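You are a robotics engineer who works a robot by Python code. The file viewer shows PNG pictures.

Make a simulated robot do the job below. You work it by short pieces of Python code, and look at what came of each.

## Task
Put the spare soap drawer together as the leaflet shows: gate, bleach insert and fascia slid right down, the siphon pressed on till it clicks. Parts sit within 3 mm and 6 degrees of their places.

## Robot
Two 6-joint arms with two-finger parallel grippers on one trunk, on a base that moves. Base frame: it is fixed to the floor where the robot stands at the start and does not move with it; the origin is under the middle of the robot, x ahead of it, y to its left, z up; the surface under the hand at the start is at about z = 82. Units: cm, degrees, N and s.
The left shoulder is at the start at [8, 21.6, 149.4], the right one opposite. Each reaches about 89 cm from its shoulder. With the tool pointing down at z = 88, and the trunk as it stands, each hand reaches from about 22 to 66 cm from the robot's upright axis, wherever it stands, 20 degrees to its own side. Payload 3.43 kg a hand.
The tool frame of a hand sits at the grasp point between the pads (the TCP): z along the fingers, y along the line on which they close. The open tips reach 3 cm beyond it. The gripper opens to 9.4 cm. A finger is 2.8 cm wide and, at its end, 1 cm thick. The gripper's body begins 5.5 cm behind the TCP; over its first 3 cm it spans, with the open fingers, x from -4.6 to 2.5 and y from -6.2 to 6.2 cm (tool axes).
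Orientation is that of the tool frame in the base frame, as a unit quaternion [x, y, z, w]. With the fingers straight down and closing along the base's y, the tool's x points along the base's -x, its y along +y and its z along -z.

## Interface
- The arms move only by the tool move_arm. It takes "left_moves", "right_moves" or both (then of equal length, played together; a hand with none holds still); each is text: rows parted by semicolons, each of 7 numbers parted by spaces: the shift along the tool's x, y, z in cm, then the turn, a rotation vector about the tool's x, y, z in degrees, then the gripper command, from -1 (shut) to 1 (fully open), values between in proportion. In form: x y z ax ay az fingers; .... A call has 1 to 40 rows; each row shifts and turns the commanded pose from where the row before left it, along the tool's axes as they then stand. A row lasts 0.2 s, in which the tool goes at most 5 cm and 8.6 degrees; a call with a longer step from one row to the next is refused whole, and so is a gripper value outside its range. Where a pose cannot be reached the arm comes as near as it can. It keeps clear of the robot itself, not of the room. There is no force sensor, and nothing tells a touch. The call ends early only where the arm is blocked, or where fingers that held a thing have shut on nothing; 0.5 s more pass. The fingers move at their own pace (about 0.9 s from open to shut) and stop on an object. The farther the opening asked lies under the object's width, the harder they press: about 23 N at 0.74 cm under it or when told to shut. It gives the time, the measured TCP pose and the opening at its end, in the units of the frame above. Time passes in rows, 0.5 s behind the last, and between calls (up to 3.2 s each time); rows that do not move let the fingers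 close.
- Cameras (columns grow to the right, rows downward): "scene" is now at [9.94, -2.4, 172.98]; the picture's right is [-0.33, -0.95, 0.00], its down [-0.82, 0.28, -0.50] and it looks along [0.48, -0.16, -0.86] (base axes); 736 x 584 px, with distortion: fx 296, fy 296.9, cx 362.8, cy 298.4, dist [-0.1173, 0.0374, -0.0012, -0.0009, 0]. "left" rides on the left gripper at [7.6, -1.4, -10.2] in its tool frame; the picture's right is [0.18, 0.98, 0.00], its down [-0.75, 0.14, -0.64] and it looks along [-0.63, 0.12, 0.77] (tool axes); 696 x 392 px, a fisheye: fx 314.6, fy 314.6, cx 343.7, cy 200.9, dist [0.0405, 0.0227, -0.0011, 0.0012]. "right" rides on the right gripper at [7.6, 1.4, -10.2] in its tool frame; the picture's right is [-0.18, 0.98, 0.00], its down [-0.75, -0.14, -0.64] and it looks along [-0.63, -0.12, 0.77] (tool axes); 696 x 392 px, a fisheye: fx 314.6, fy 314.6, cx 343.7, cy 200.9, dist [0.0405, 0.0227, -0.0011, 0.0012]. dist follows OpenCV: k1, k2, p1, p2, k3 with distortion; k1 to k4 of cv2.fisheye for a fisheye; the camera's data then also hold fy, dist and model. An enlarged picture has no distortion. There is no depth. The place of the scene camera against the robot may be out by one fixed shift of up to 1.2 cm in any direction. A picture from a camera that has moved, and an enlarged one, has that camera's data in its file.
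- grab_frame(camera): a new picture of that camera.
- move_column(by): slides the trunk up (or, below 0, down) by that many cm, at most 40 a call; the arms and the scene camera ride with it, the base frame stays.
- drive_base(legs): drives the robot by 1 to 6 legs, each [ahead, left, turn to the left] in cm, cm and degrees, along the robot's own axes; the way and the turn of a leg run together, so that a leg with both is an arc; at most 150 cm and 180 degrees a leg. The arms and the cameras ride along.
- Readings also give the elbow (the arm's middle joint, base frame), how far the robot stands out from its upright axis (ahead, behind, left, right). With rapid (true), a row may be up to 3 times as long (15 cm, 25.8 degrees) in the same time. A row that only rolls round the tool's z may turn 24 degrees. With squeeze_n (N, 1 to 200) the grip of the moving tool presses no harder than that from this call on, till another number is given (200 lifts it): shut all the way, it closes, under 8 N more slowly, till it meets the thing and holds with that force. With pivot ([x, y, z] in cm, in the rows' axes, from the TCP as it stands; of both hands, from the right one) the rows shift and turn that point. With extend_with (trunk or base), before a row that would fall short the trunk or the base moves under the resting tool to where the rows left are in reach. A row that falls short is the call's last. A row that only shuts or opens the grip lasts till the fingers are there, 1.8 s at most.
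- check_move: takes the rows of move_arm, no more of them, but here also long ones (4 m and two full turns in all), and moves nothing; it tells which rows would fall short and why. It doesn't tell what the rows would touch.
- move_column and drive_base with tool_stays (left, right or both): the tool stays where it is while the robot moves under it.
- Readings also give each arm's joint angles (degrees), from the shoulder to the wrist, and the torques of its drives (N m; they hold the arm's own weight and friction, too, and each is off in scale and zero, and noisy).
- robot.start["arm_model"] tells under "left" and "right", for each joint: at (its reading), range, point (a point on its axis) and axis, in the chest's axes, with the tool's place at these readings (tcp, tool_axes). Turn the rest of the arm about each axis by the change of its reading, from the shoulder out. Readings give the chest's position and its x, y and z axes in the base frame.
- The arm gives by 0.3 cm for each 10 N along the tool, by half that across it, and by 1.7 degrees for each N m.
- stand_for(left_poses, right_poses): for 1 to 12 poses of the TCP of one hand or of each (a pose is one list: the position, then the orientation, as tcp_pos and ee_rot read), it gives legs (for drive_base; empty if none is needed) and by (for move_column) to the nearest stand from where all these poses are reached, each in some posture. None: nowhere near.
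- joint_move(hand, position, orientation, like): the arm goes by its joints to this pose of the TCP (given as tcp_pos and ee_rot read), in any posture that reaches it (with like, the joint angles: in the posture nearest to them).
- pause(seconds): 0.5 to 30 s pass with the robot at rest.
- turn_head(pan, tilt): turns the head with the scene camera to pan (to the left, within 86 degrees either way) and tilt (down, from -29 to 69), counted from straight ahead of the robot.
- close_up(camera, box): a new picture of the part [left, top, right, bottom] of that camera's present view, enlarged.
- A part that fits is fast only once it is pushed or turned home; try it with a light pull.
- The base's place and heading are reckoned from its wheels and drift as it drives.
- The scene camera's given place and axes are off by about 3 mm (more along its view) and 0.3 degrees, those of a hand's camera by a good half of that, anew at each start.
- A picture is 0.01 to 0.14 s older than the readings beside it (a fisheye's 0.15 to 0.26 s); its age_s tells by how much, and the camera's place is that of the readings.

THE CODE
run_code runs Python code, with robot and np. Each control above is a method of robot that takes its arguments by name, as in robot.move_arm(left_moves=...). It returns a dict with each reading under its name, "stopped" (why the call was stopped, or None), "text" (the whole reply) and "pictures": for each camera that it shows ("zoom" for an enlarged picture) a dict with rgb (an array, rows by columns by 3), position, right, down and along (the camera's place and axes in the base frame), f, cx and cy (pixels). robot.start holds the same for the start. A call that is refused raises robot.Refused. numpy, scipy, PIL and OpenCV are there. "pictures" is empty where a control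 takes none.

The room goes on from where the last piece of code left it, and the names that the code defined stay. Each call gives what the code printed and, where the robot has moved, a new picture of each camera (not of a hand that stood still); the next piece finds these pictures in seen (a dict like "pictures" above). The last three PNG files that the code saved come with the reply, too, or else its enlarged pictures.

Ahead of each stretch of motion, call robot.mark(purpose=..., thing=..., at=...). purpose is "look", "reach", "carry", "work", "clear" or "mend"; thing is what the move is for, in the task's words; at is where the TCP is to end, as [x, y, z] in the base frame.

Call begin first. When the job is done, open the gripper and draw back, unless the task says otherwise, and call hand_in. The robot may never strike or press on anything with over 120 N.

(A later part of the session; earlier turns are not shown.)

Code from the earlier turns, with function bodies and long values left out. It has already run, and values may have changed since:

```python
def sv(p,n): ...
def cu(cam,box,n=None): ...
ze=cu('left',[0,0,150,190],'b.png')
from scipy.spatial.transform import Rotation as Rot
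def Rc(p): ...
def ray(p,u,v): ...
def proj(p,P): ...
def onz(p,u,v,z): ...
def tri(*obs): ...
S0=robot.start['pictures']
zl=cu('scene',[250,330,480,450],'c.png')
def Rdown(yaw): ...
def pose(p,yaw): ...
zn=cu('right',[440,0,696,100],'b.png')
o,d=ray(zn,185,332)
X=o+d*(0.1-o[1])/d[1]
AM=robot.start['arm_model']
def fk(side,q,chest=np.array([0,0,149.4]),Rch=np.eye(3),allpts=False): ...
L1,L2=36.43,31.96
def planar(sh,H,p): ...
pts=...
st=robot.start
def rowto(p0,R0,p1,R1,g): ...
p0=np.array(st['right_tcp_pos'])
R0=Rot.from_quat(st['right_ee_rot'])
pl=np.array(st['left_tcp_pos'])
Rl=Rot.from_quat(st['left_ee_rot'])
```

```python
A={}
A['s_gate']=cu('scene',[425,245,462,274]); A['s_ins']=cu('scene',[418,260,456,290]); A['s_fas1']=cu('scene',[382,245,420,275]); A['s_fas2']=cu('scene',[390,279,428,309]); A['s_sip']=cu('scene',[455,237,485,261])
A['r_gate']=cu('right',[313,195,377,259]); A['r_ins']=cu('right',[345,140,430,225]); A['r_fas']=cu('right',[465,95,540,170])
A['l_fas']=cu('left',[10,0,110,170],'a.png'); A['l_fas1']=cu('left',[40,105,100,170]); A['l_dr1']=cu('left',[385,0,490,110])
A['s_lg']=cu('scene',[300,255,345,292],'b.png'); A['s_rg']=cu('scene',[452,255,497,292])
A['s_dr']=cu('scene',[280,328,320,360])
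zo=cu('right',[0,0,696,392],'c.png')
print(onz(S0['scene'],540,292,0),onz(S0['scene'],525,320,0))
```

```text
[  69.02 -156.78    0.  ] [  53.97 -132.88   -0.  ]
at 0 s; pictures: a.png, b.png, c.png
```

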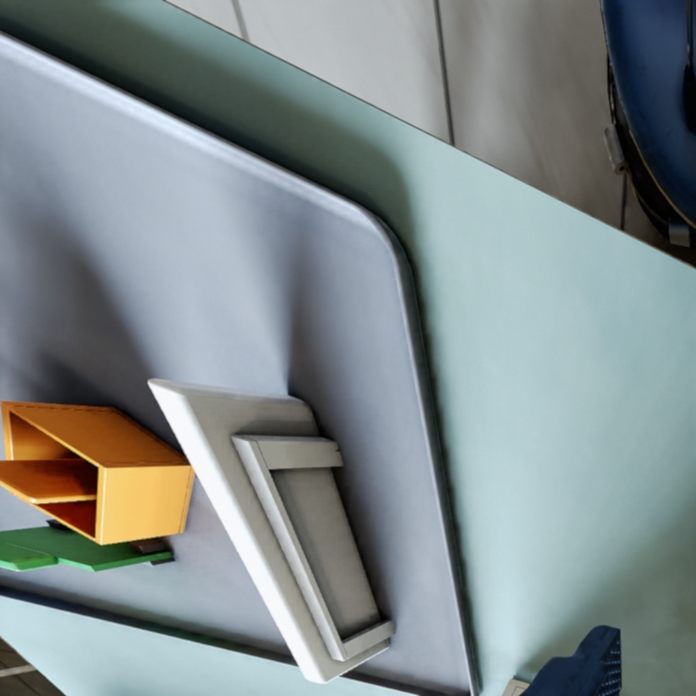

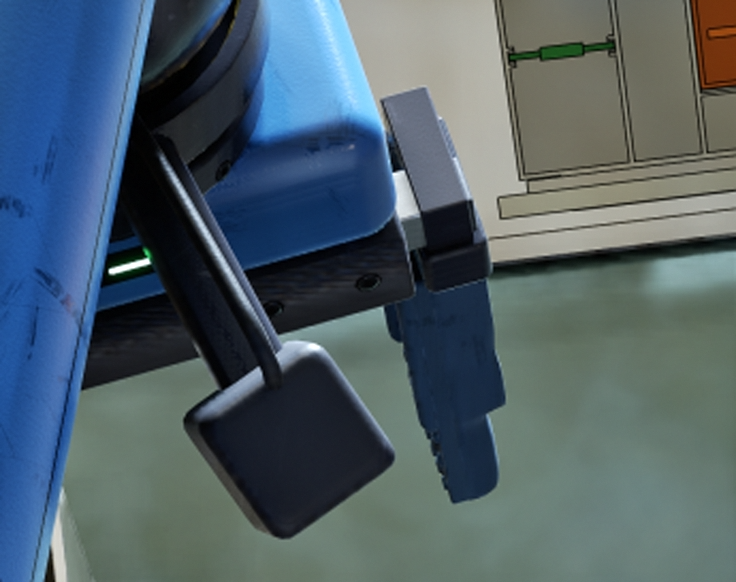

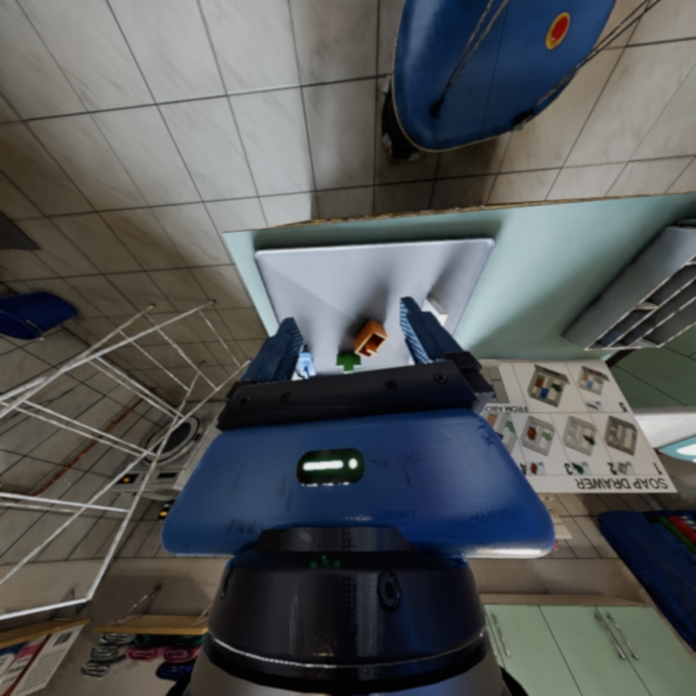

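```python
robot.mark(purpose='reach',thing='gate',at=[64.6,-53.8,89.7])
r=robot.drive_base(legs=[[-0.2,-14.0,25]]); print(r['text']); last=r
print(r['pictures'].keys())
```

```text
time: 2.3
left_tcp_pos: [54.99, 6.4, 105.0]
left_ee_rot: [-0.21, 0.978, 0.001, 0.0]
left_grip_width: 9.4
left_joint angles: [-27.0, 31.5, 0.0, 74.2, 0.0, -105.8, 27.0]
left_joint torques: [-0.64, 18.03, 0.42, 6.94, -0.08, -0.29, -0.16]
left_elbow: [23.23, 7.84, 120.56]
right_tcp_pos: [61.84, -41.74, 105.01]
right_ee_rot: [-0.21, 0.978, 0.0, 0.0]
right_grip_width: 9.41
right_joint angles: [39.3, 16.4, 0.0, 98.2, 0.0, -114.6, -39.3]
right_joint torques: [-0.41, 11.39, -0.11, 5.65, -0.08, -0.15, 0.03]
right_elbow: [32.26, -33.82, 115.77]
trunk travel left (down, up): [-82.6, 1.4]
robot x, y, heading: [3.27, -13.75, 24.2]
stands out: [61.0, 37.7, 38.2, 55.9]
chest position: [2.86, -13.82, 149.43]
chest axes: [[0.9121, 0.4101, -0.0006], [-0.4101, 0.9121, 0.001], [0.0009, -0.0007, 1.0]]
head pan, tilt: [-19.0, 59.7]
dict_keys([])
at 2 s; pictures: scene, right, left
```

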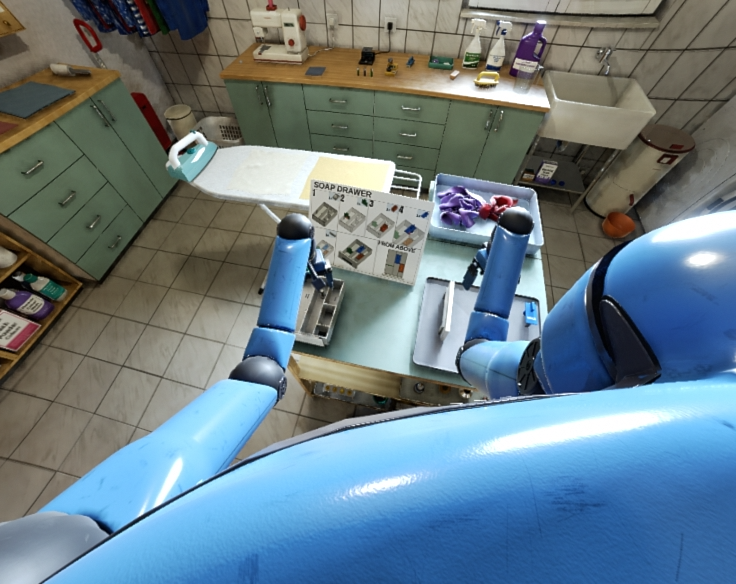

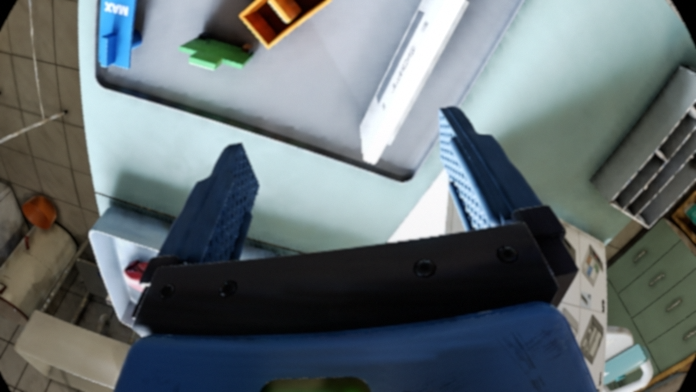

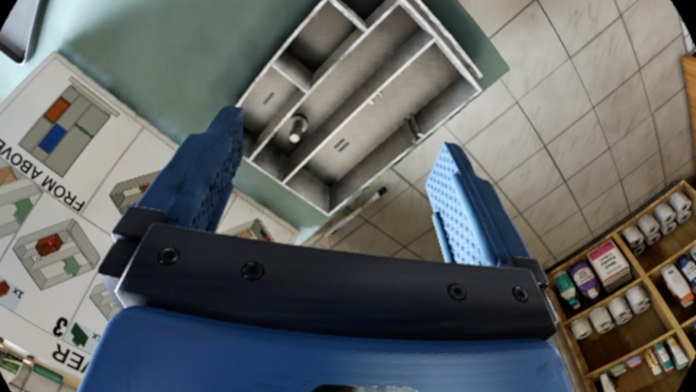

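```python
B={}; B['state']=last; B['seen']=dict(seen)
B['l_all']=cu('left',[235,0,495,220],'a.png')
B['l_rib']=cu('left',[355,70,435,150],'b.png')
B['l_post']=cu('left',[238,55,358,200],'c.png')
B['l_fl']=cu('left',[395,0,495,105])
B['l_front']=cu('left',[270,0,490,20])
B['l_top']=cu('left',[10,65,125,200])
B['r_gate']=cu('right',[172,10,260,90])
B['r_ins']=cu('right',[230,0,345,20])
B['r_sip']=cu('right',[80,0,160,75])
B['r_fas']=cu('right',[345,0,480,170])
B['r_dr']=cu('right',[590,60,696,232])
B['s_dr']=cu('scene',[275,272,365,352])
B['s_fas']=cu('scene',[415,275,480,345])
B['s_sip']=cu('scene',[512,298,550,330])
print({k:v for k,v in seen['left'].items() if k!='rgb'})
```

```text
{'position': array([ 48.87,   2.12, 115.3 ]), 'right': array([-0.57,  0.82,  0.  ]), 'down': array([0.63, 0.44, 0.64]), 'along': array([ 0.53,  0.37, -0.77]), 'f': 314.6, 'cx': 343.7, 'cy': 200.9, 'fy': 314.6, 'dist': array([ 0.04,  0.02, -0.  ,  0.  ]), 'model': 'fisheye', 'age_s': 0.19}
at 2 s; pictures: a.png, b.png, c.png
```

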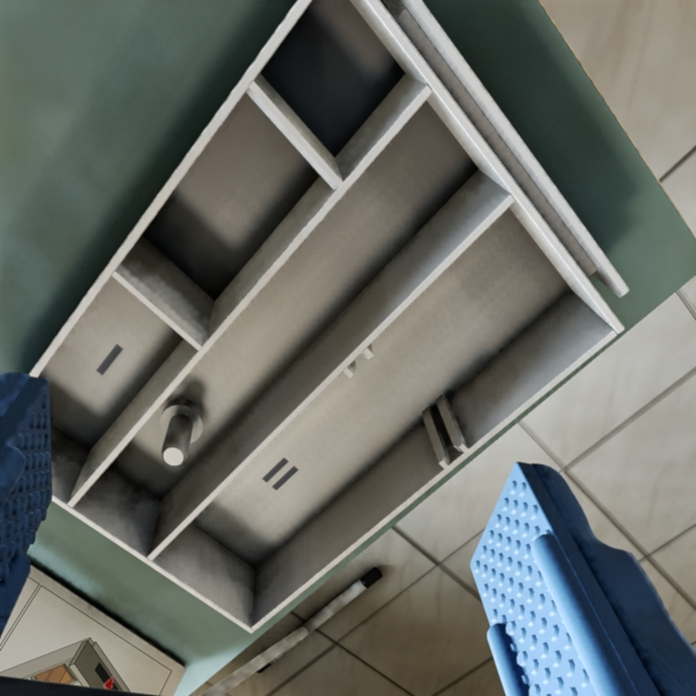

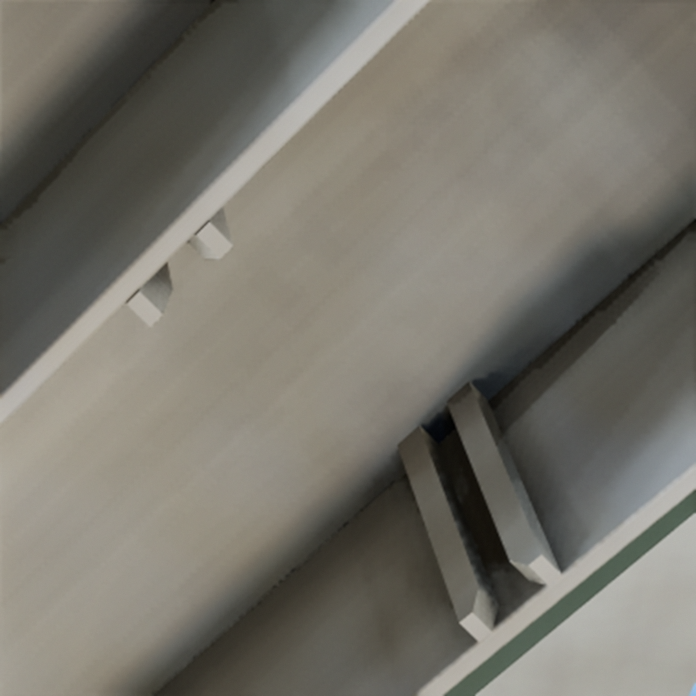

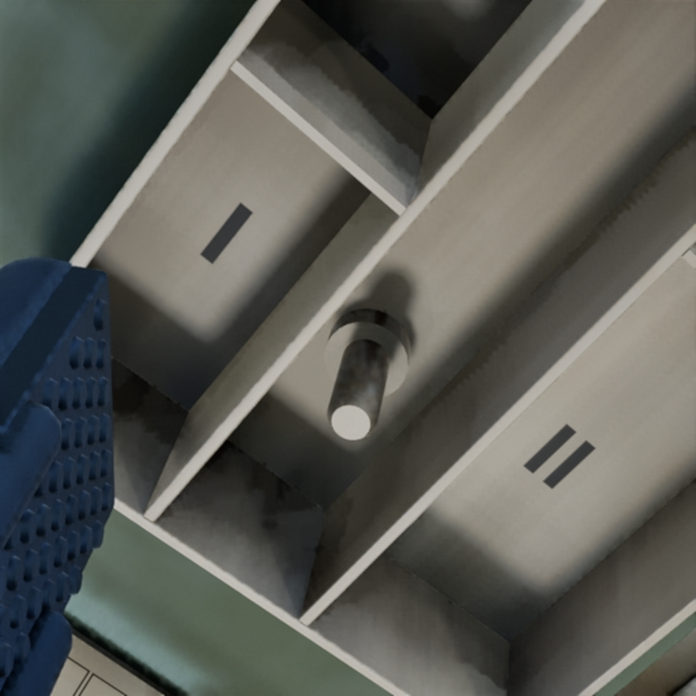

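```python
sv(B['l_front'],'a.png');sv(B['l_top'],'b.png');sv(B['s_dr'],'c.png')
```

```text
at 2 s; pictures: a.png, b.png, c.png
```

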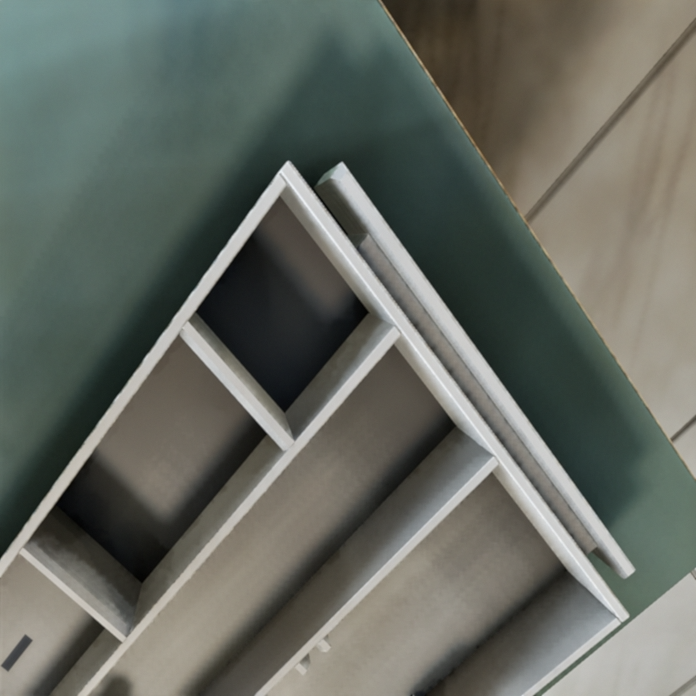

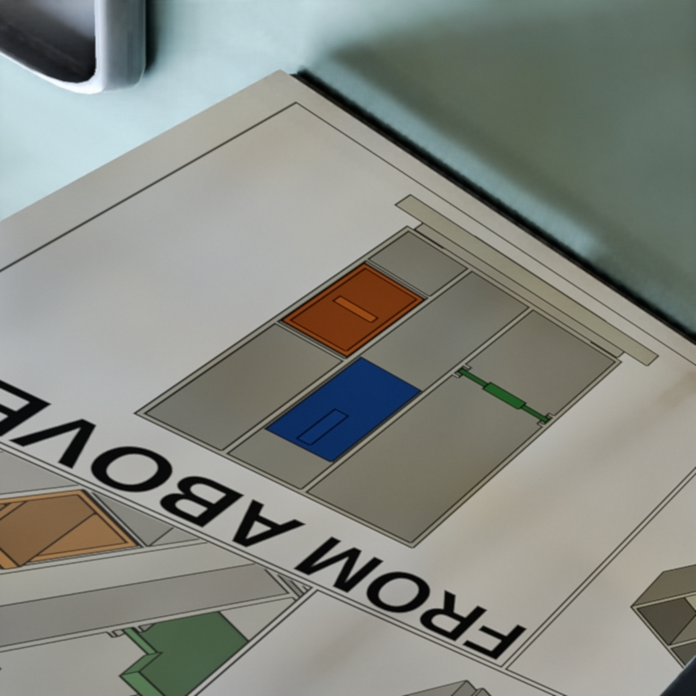

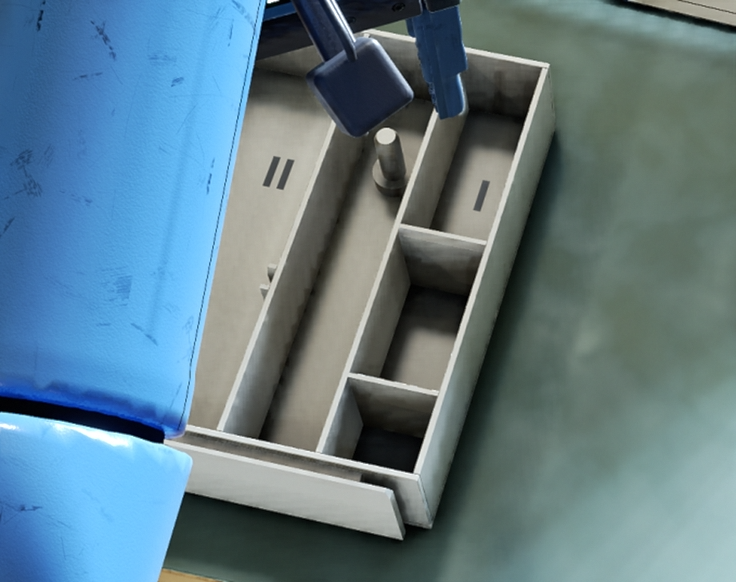

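```python
sv(B['r_gate'],'a.png');sv(B['r_ins'],'b.png');sv(B['r_sip'],'c.png')
```

```text
at 2 s; pictures: a.png, b.png, c.png
```

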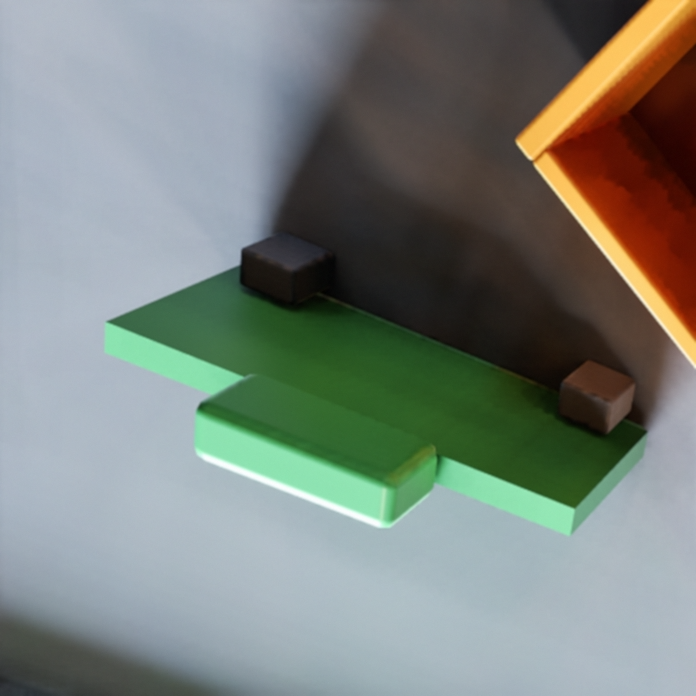

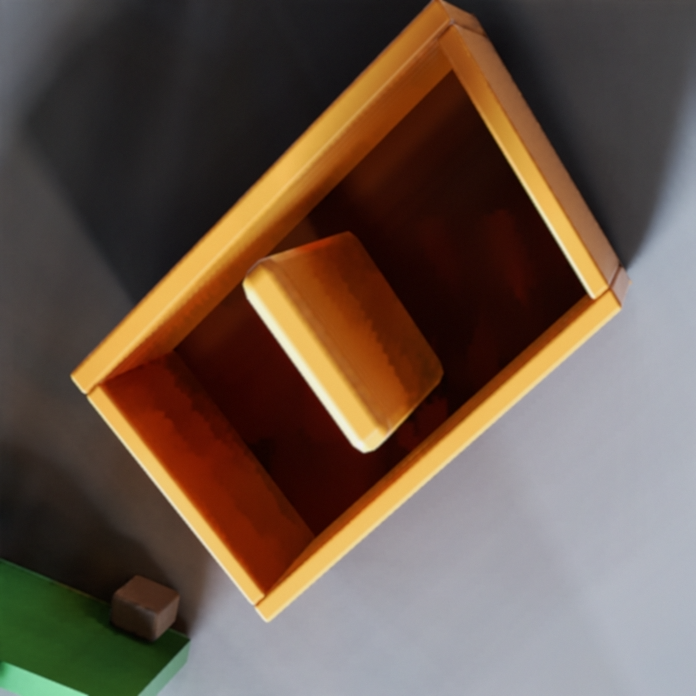

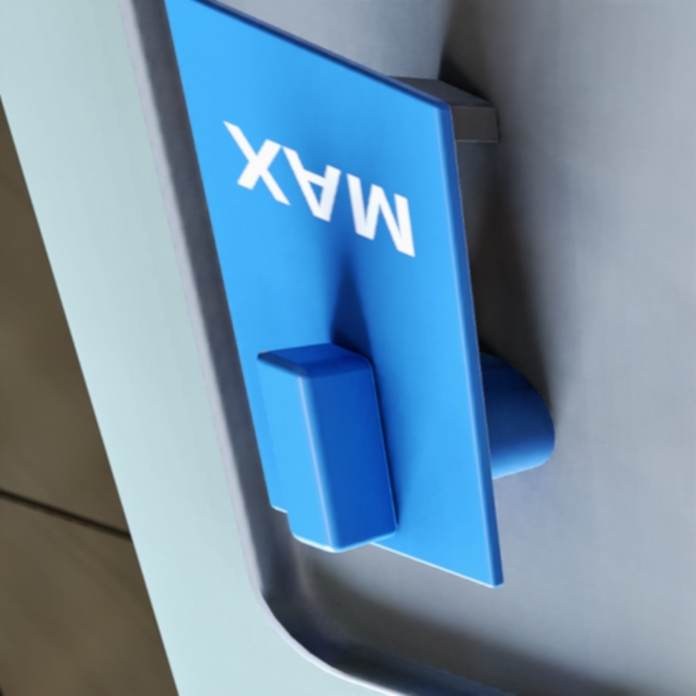

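```python
robot.mark(purpose='reach',thing='gate',at=[64.6,-53.8,89.7])
r=robot.move_column(by=-6); print(r['text']); last=r
C={'state':last}
C['l_all']=cu('left',[230,0,520,150],'a.png')
C['r_dr']=cu('right',[590,40,696,240],'b.png')
C['r_fas']=cu('right',[350,0,510,150],'c.png')
```

```text
time: 3.6
left_tcp_pos: [54.88, 6.52, 99.11]
left_ee_rot: [-0.21, 0.978, 0.001, 0.0]
left_grip_width: 9.4
left_joint angles: [-27.1, 31.6, 0.0, 74.3, 0.0, -105.9, 27.1]
left_joint torques: [-0.77, 17.26, 0.66, 6.94, -0.06, -0.25, -0.13]
left_elbow: [23.49, 8.08, 114.46]
right_tcp_pos: [61.84, -41.7, 99.2]
right_ee_rot: [-0.21, 0.978, -0.001, 0.0]
right_grip_width: 9.41
right_joint angles: [39.2, 16.6, 0.0, 98.3, 0.0, -114.8, -39.2]
right_joint torques: [-0.35, 10.57, -0.02, 5.84, -0.06, 0.1, 0.07]
right_elbow: [32.47, -33.99, 109.86]
trunk travel left (down, up): [-76.6, 7.4]
robot x, y, heading: [3.27, -13.74, 24.2]
stands out: [61.0, 37.7, 38.2, 55.8]
chest position: [2.85, -13.77, 143.38]
chest axes: [[0.912, 0.4101, -0.0002], [-0.4101, 0.912, 0.0003], [0.0003, -0.0002, 1.0]]
head pan, tilt: [-19.0, 59.7]
at 4 s; pictures: scene, right, left, a.png, b.png, c.png
```

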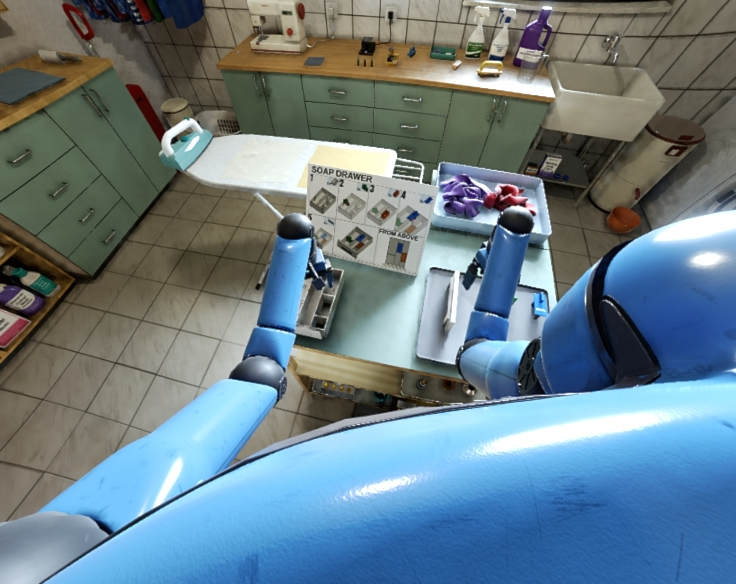

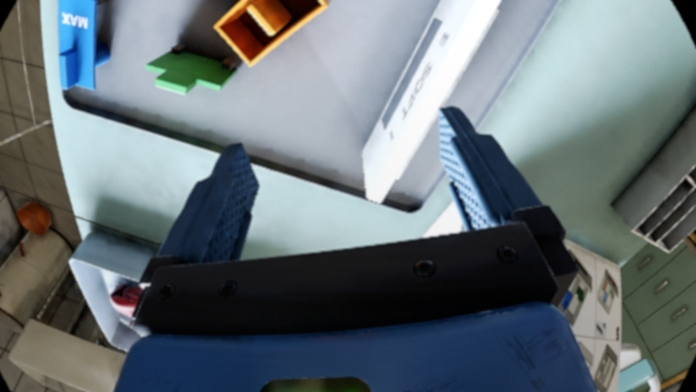

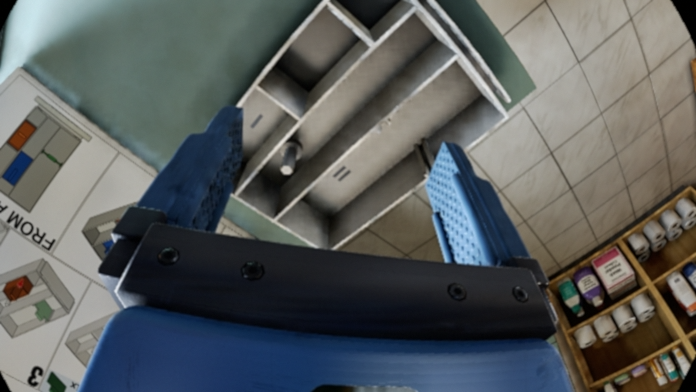

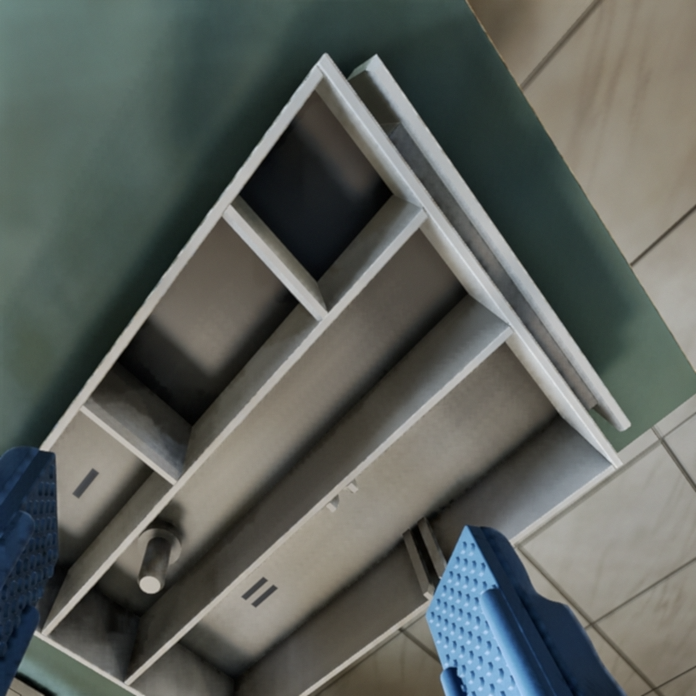

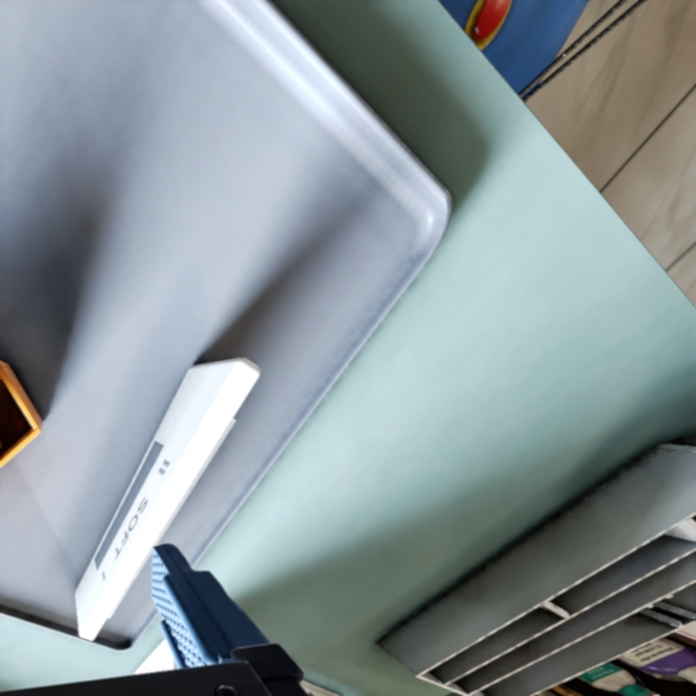

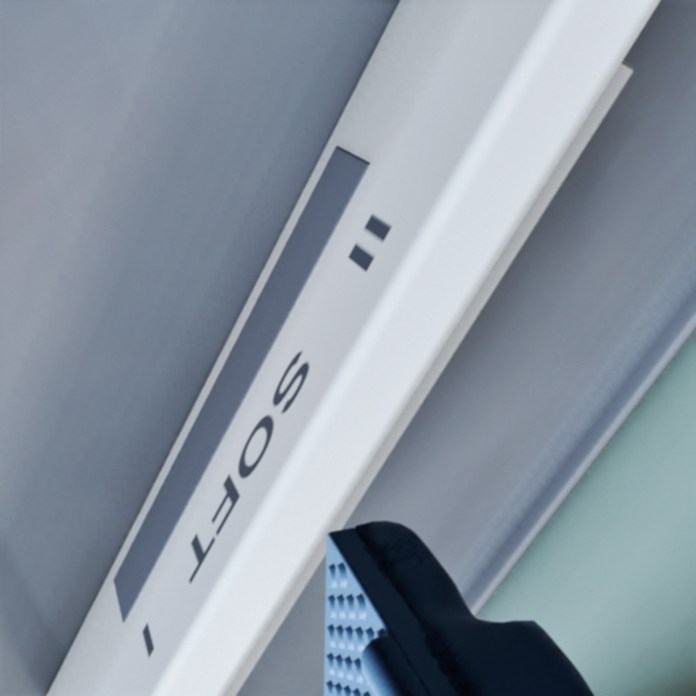

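```python
C['seen']=dict(seen)
C['r_gate']=cu('right',[138,20,244,115],'a.png')
C['r_ins']=cu('right',[205,0,345,30],'b.png')
C['r_sip']=cu('right',[45,0,125,95],'c.png')
C['l_rib']=cu('left',[362,100,452,190])
C['l_post']=cu('left',[225,120,360,255])
C['l_fr']=cu('left',[310,0,460,8])
C['l_fl']=cu('left',[430,40,520,130])
C['l_pocket']=cu('left',[245,0,385,130])
C['s_dr']=cu('scene',[275,262,365,345])
C['s_fas']=cu('scene',[415,265,485,335])
C['s_sip']=cu('scene',[520,288,560,322])
C['r_fas2']=cu('right',[350,130,430,210])
C['r_f1']=cu('right',[140,130,290,280]); C['r_f2']=cu('right',[420,95,560,235])
```

```text
at 4 s; pictures: a.png, b.png, c.png
```

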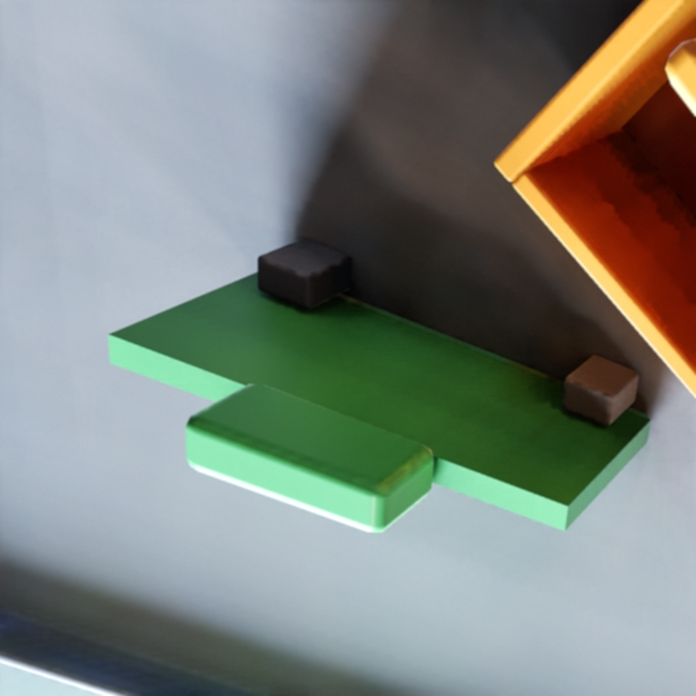

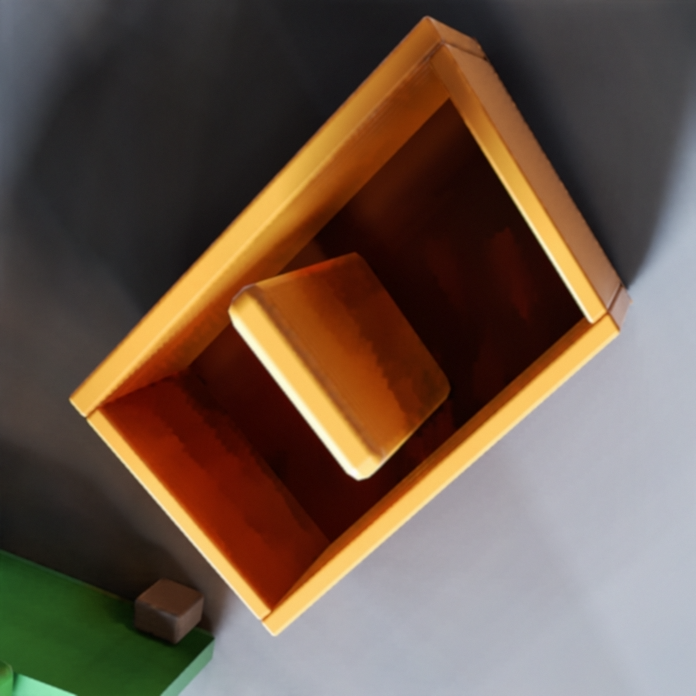

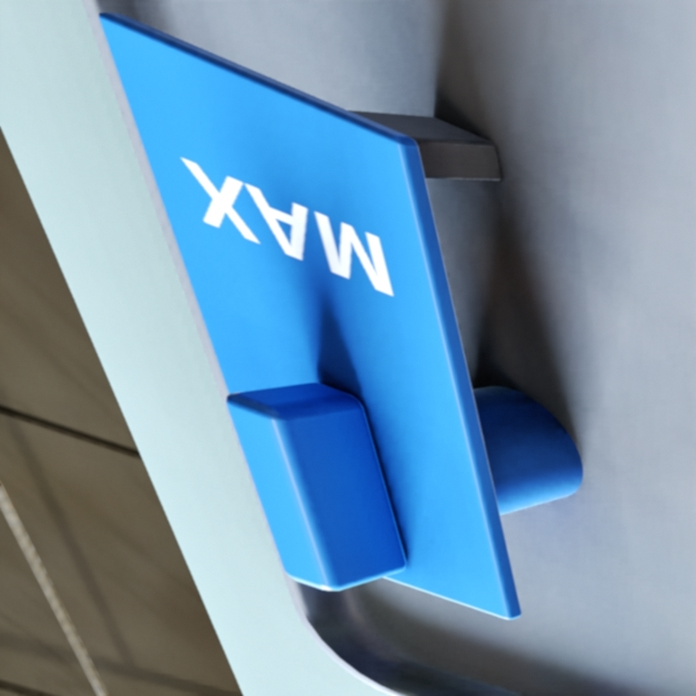

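```python
sv(C['l_post'],'a.png');sv(C['l_fr'],'b.png');sv(C['l_fl'],'c.png')
```

```text
at 4 s; pictures: a.png, b.png, c.png
```

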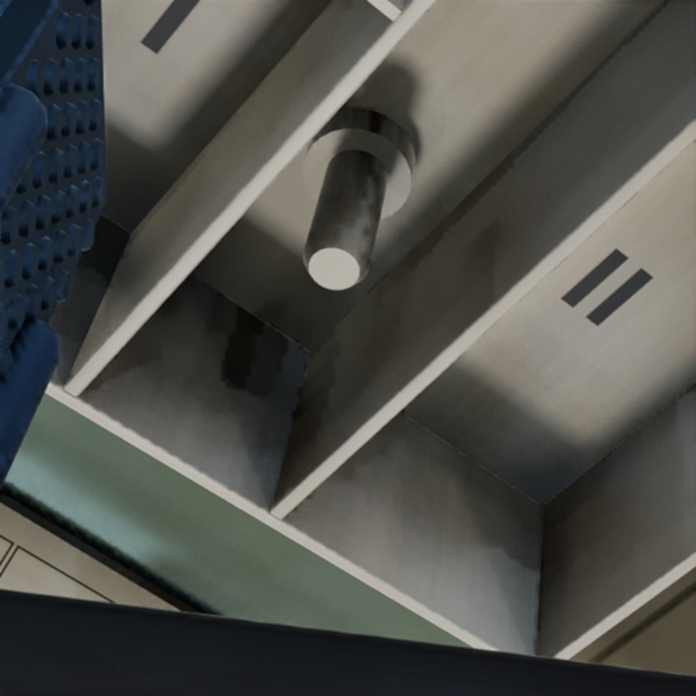

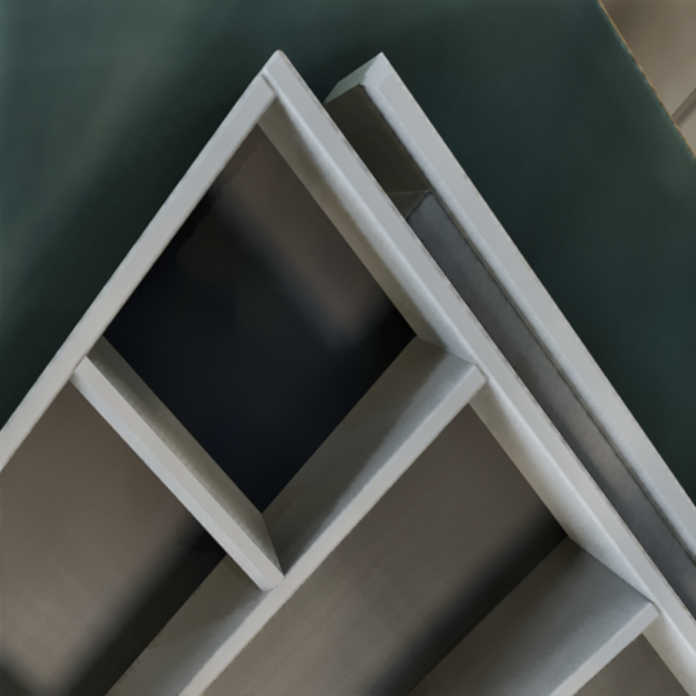

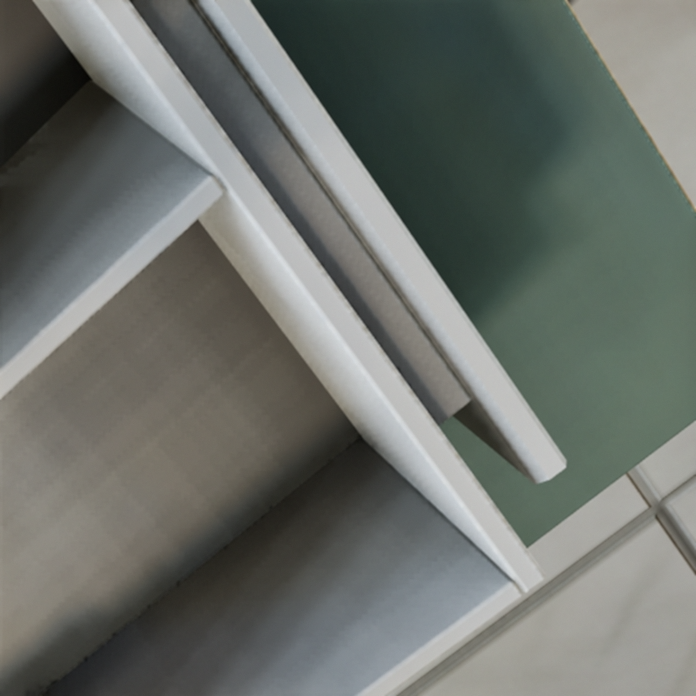

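```python
sv(C['l_pocket'],'a.png');sv(C['s_dr'],'b.png');sv(B['r_dr'],'c.png')
```

```text
at 4 s; pictures: a.png, b.png, c.png
```

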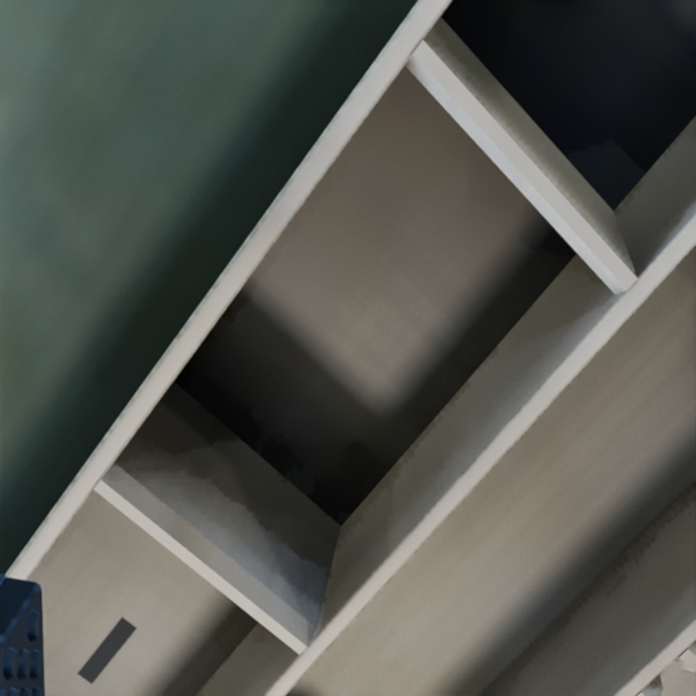

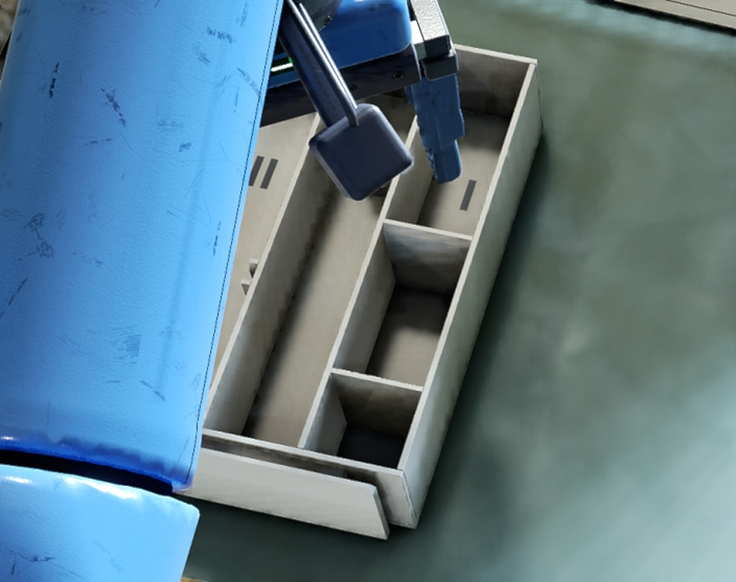

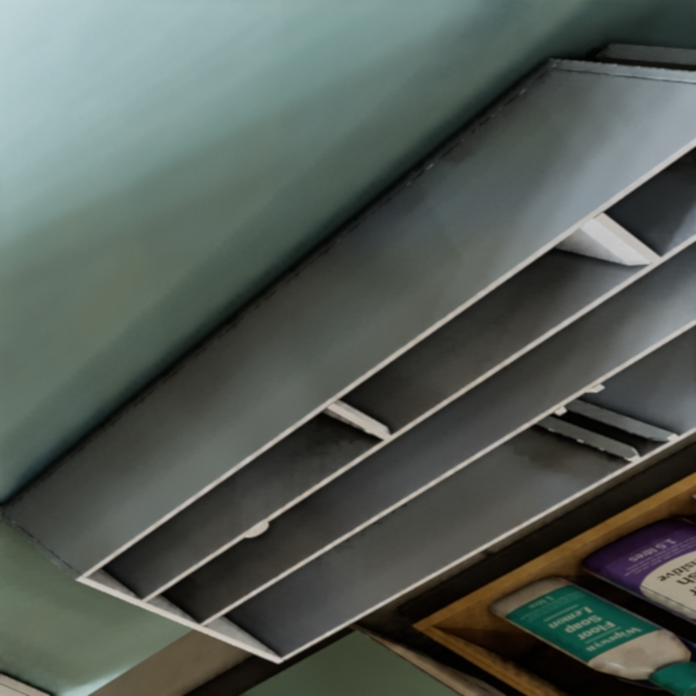

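```python
sv(C['s_fas'],'a.png');sv(C['s_sip'],'b.png');sv(np.hstack([C['r_f1']['rgb'],C['r_f2']['rgb']]),'c.png')
```

```text
at 4 s; pictures: a.png, b.png, c.png
```

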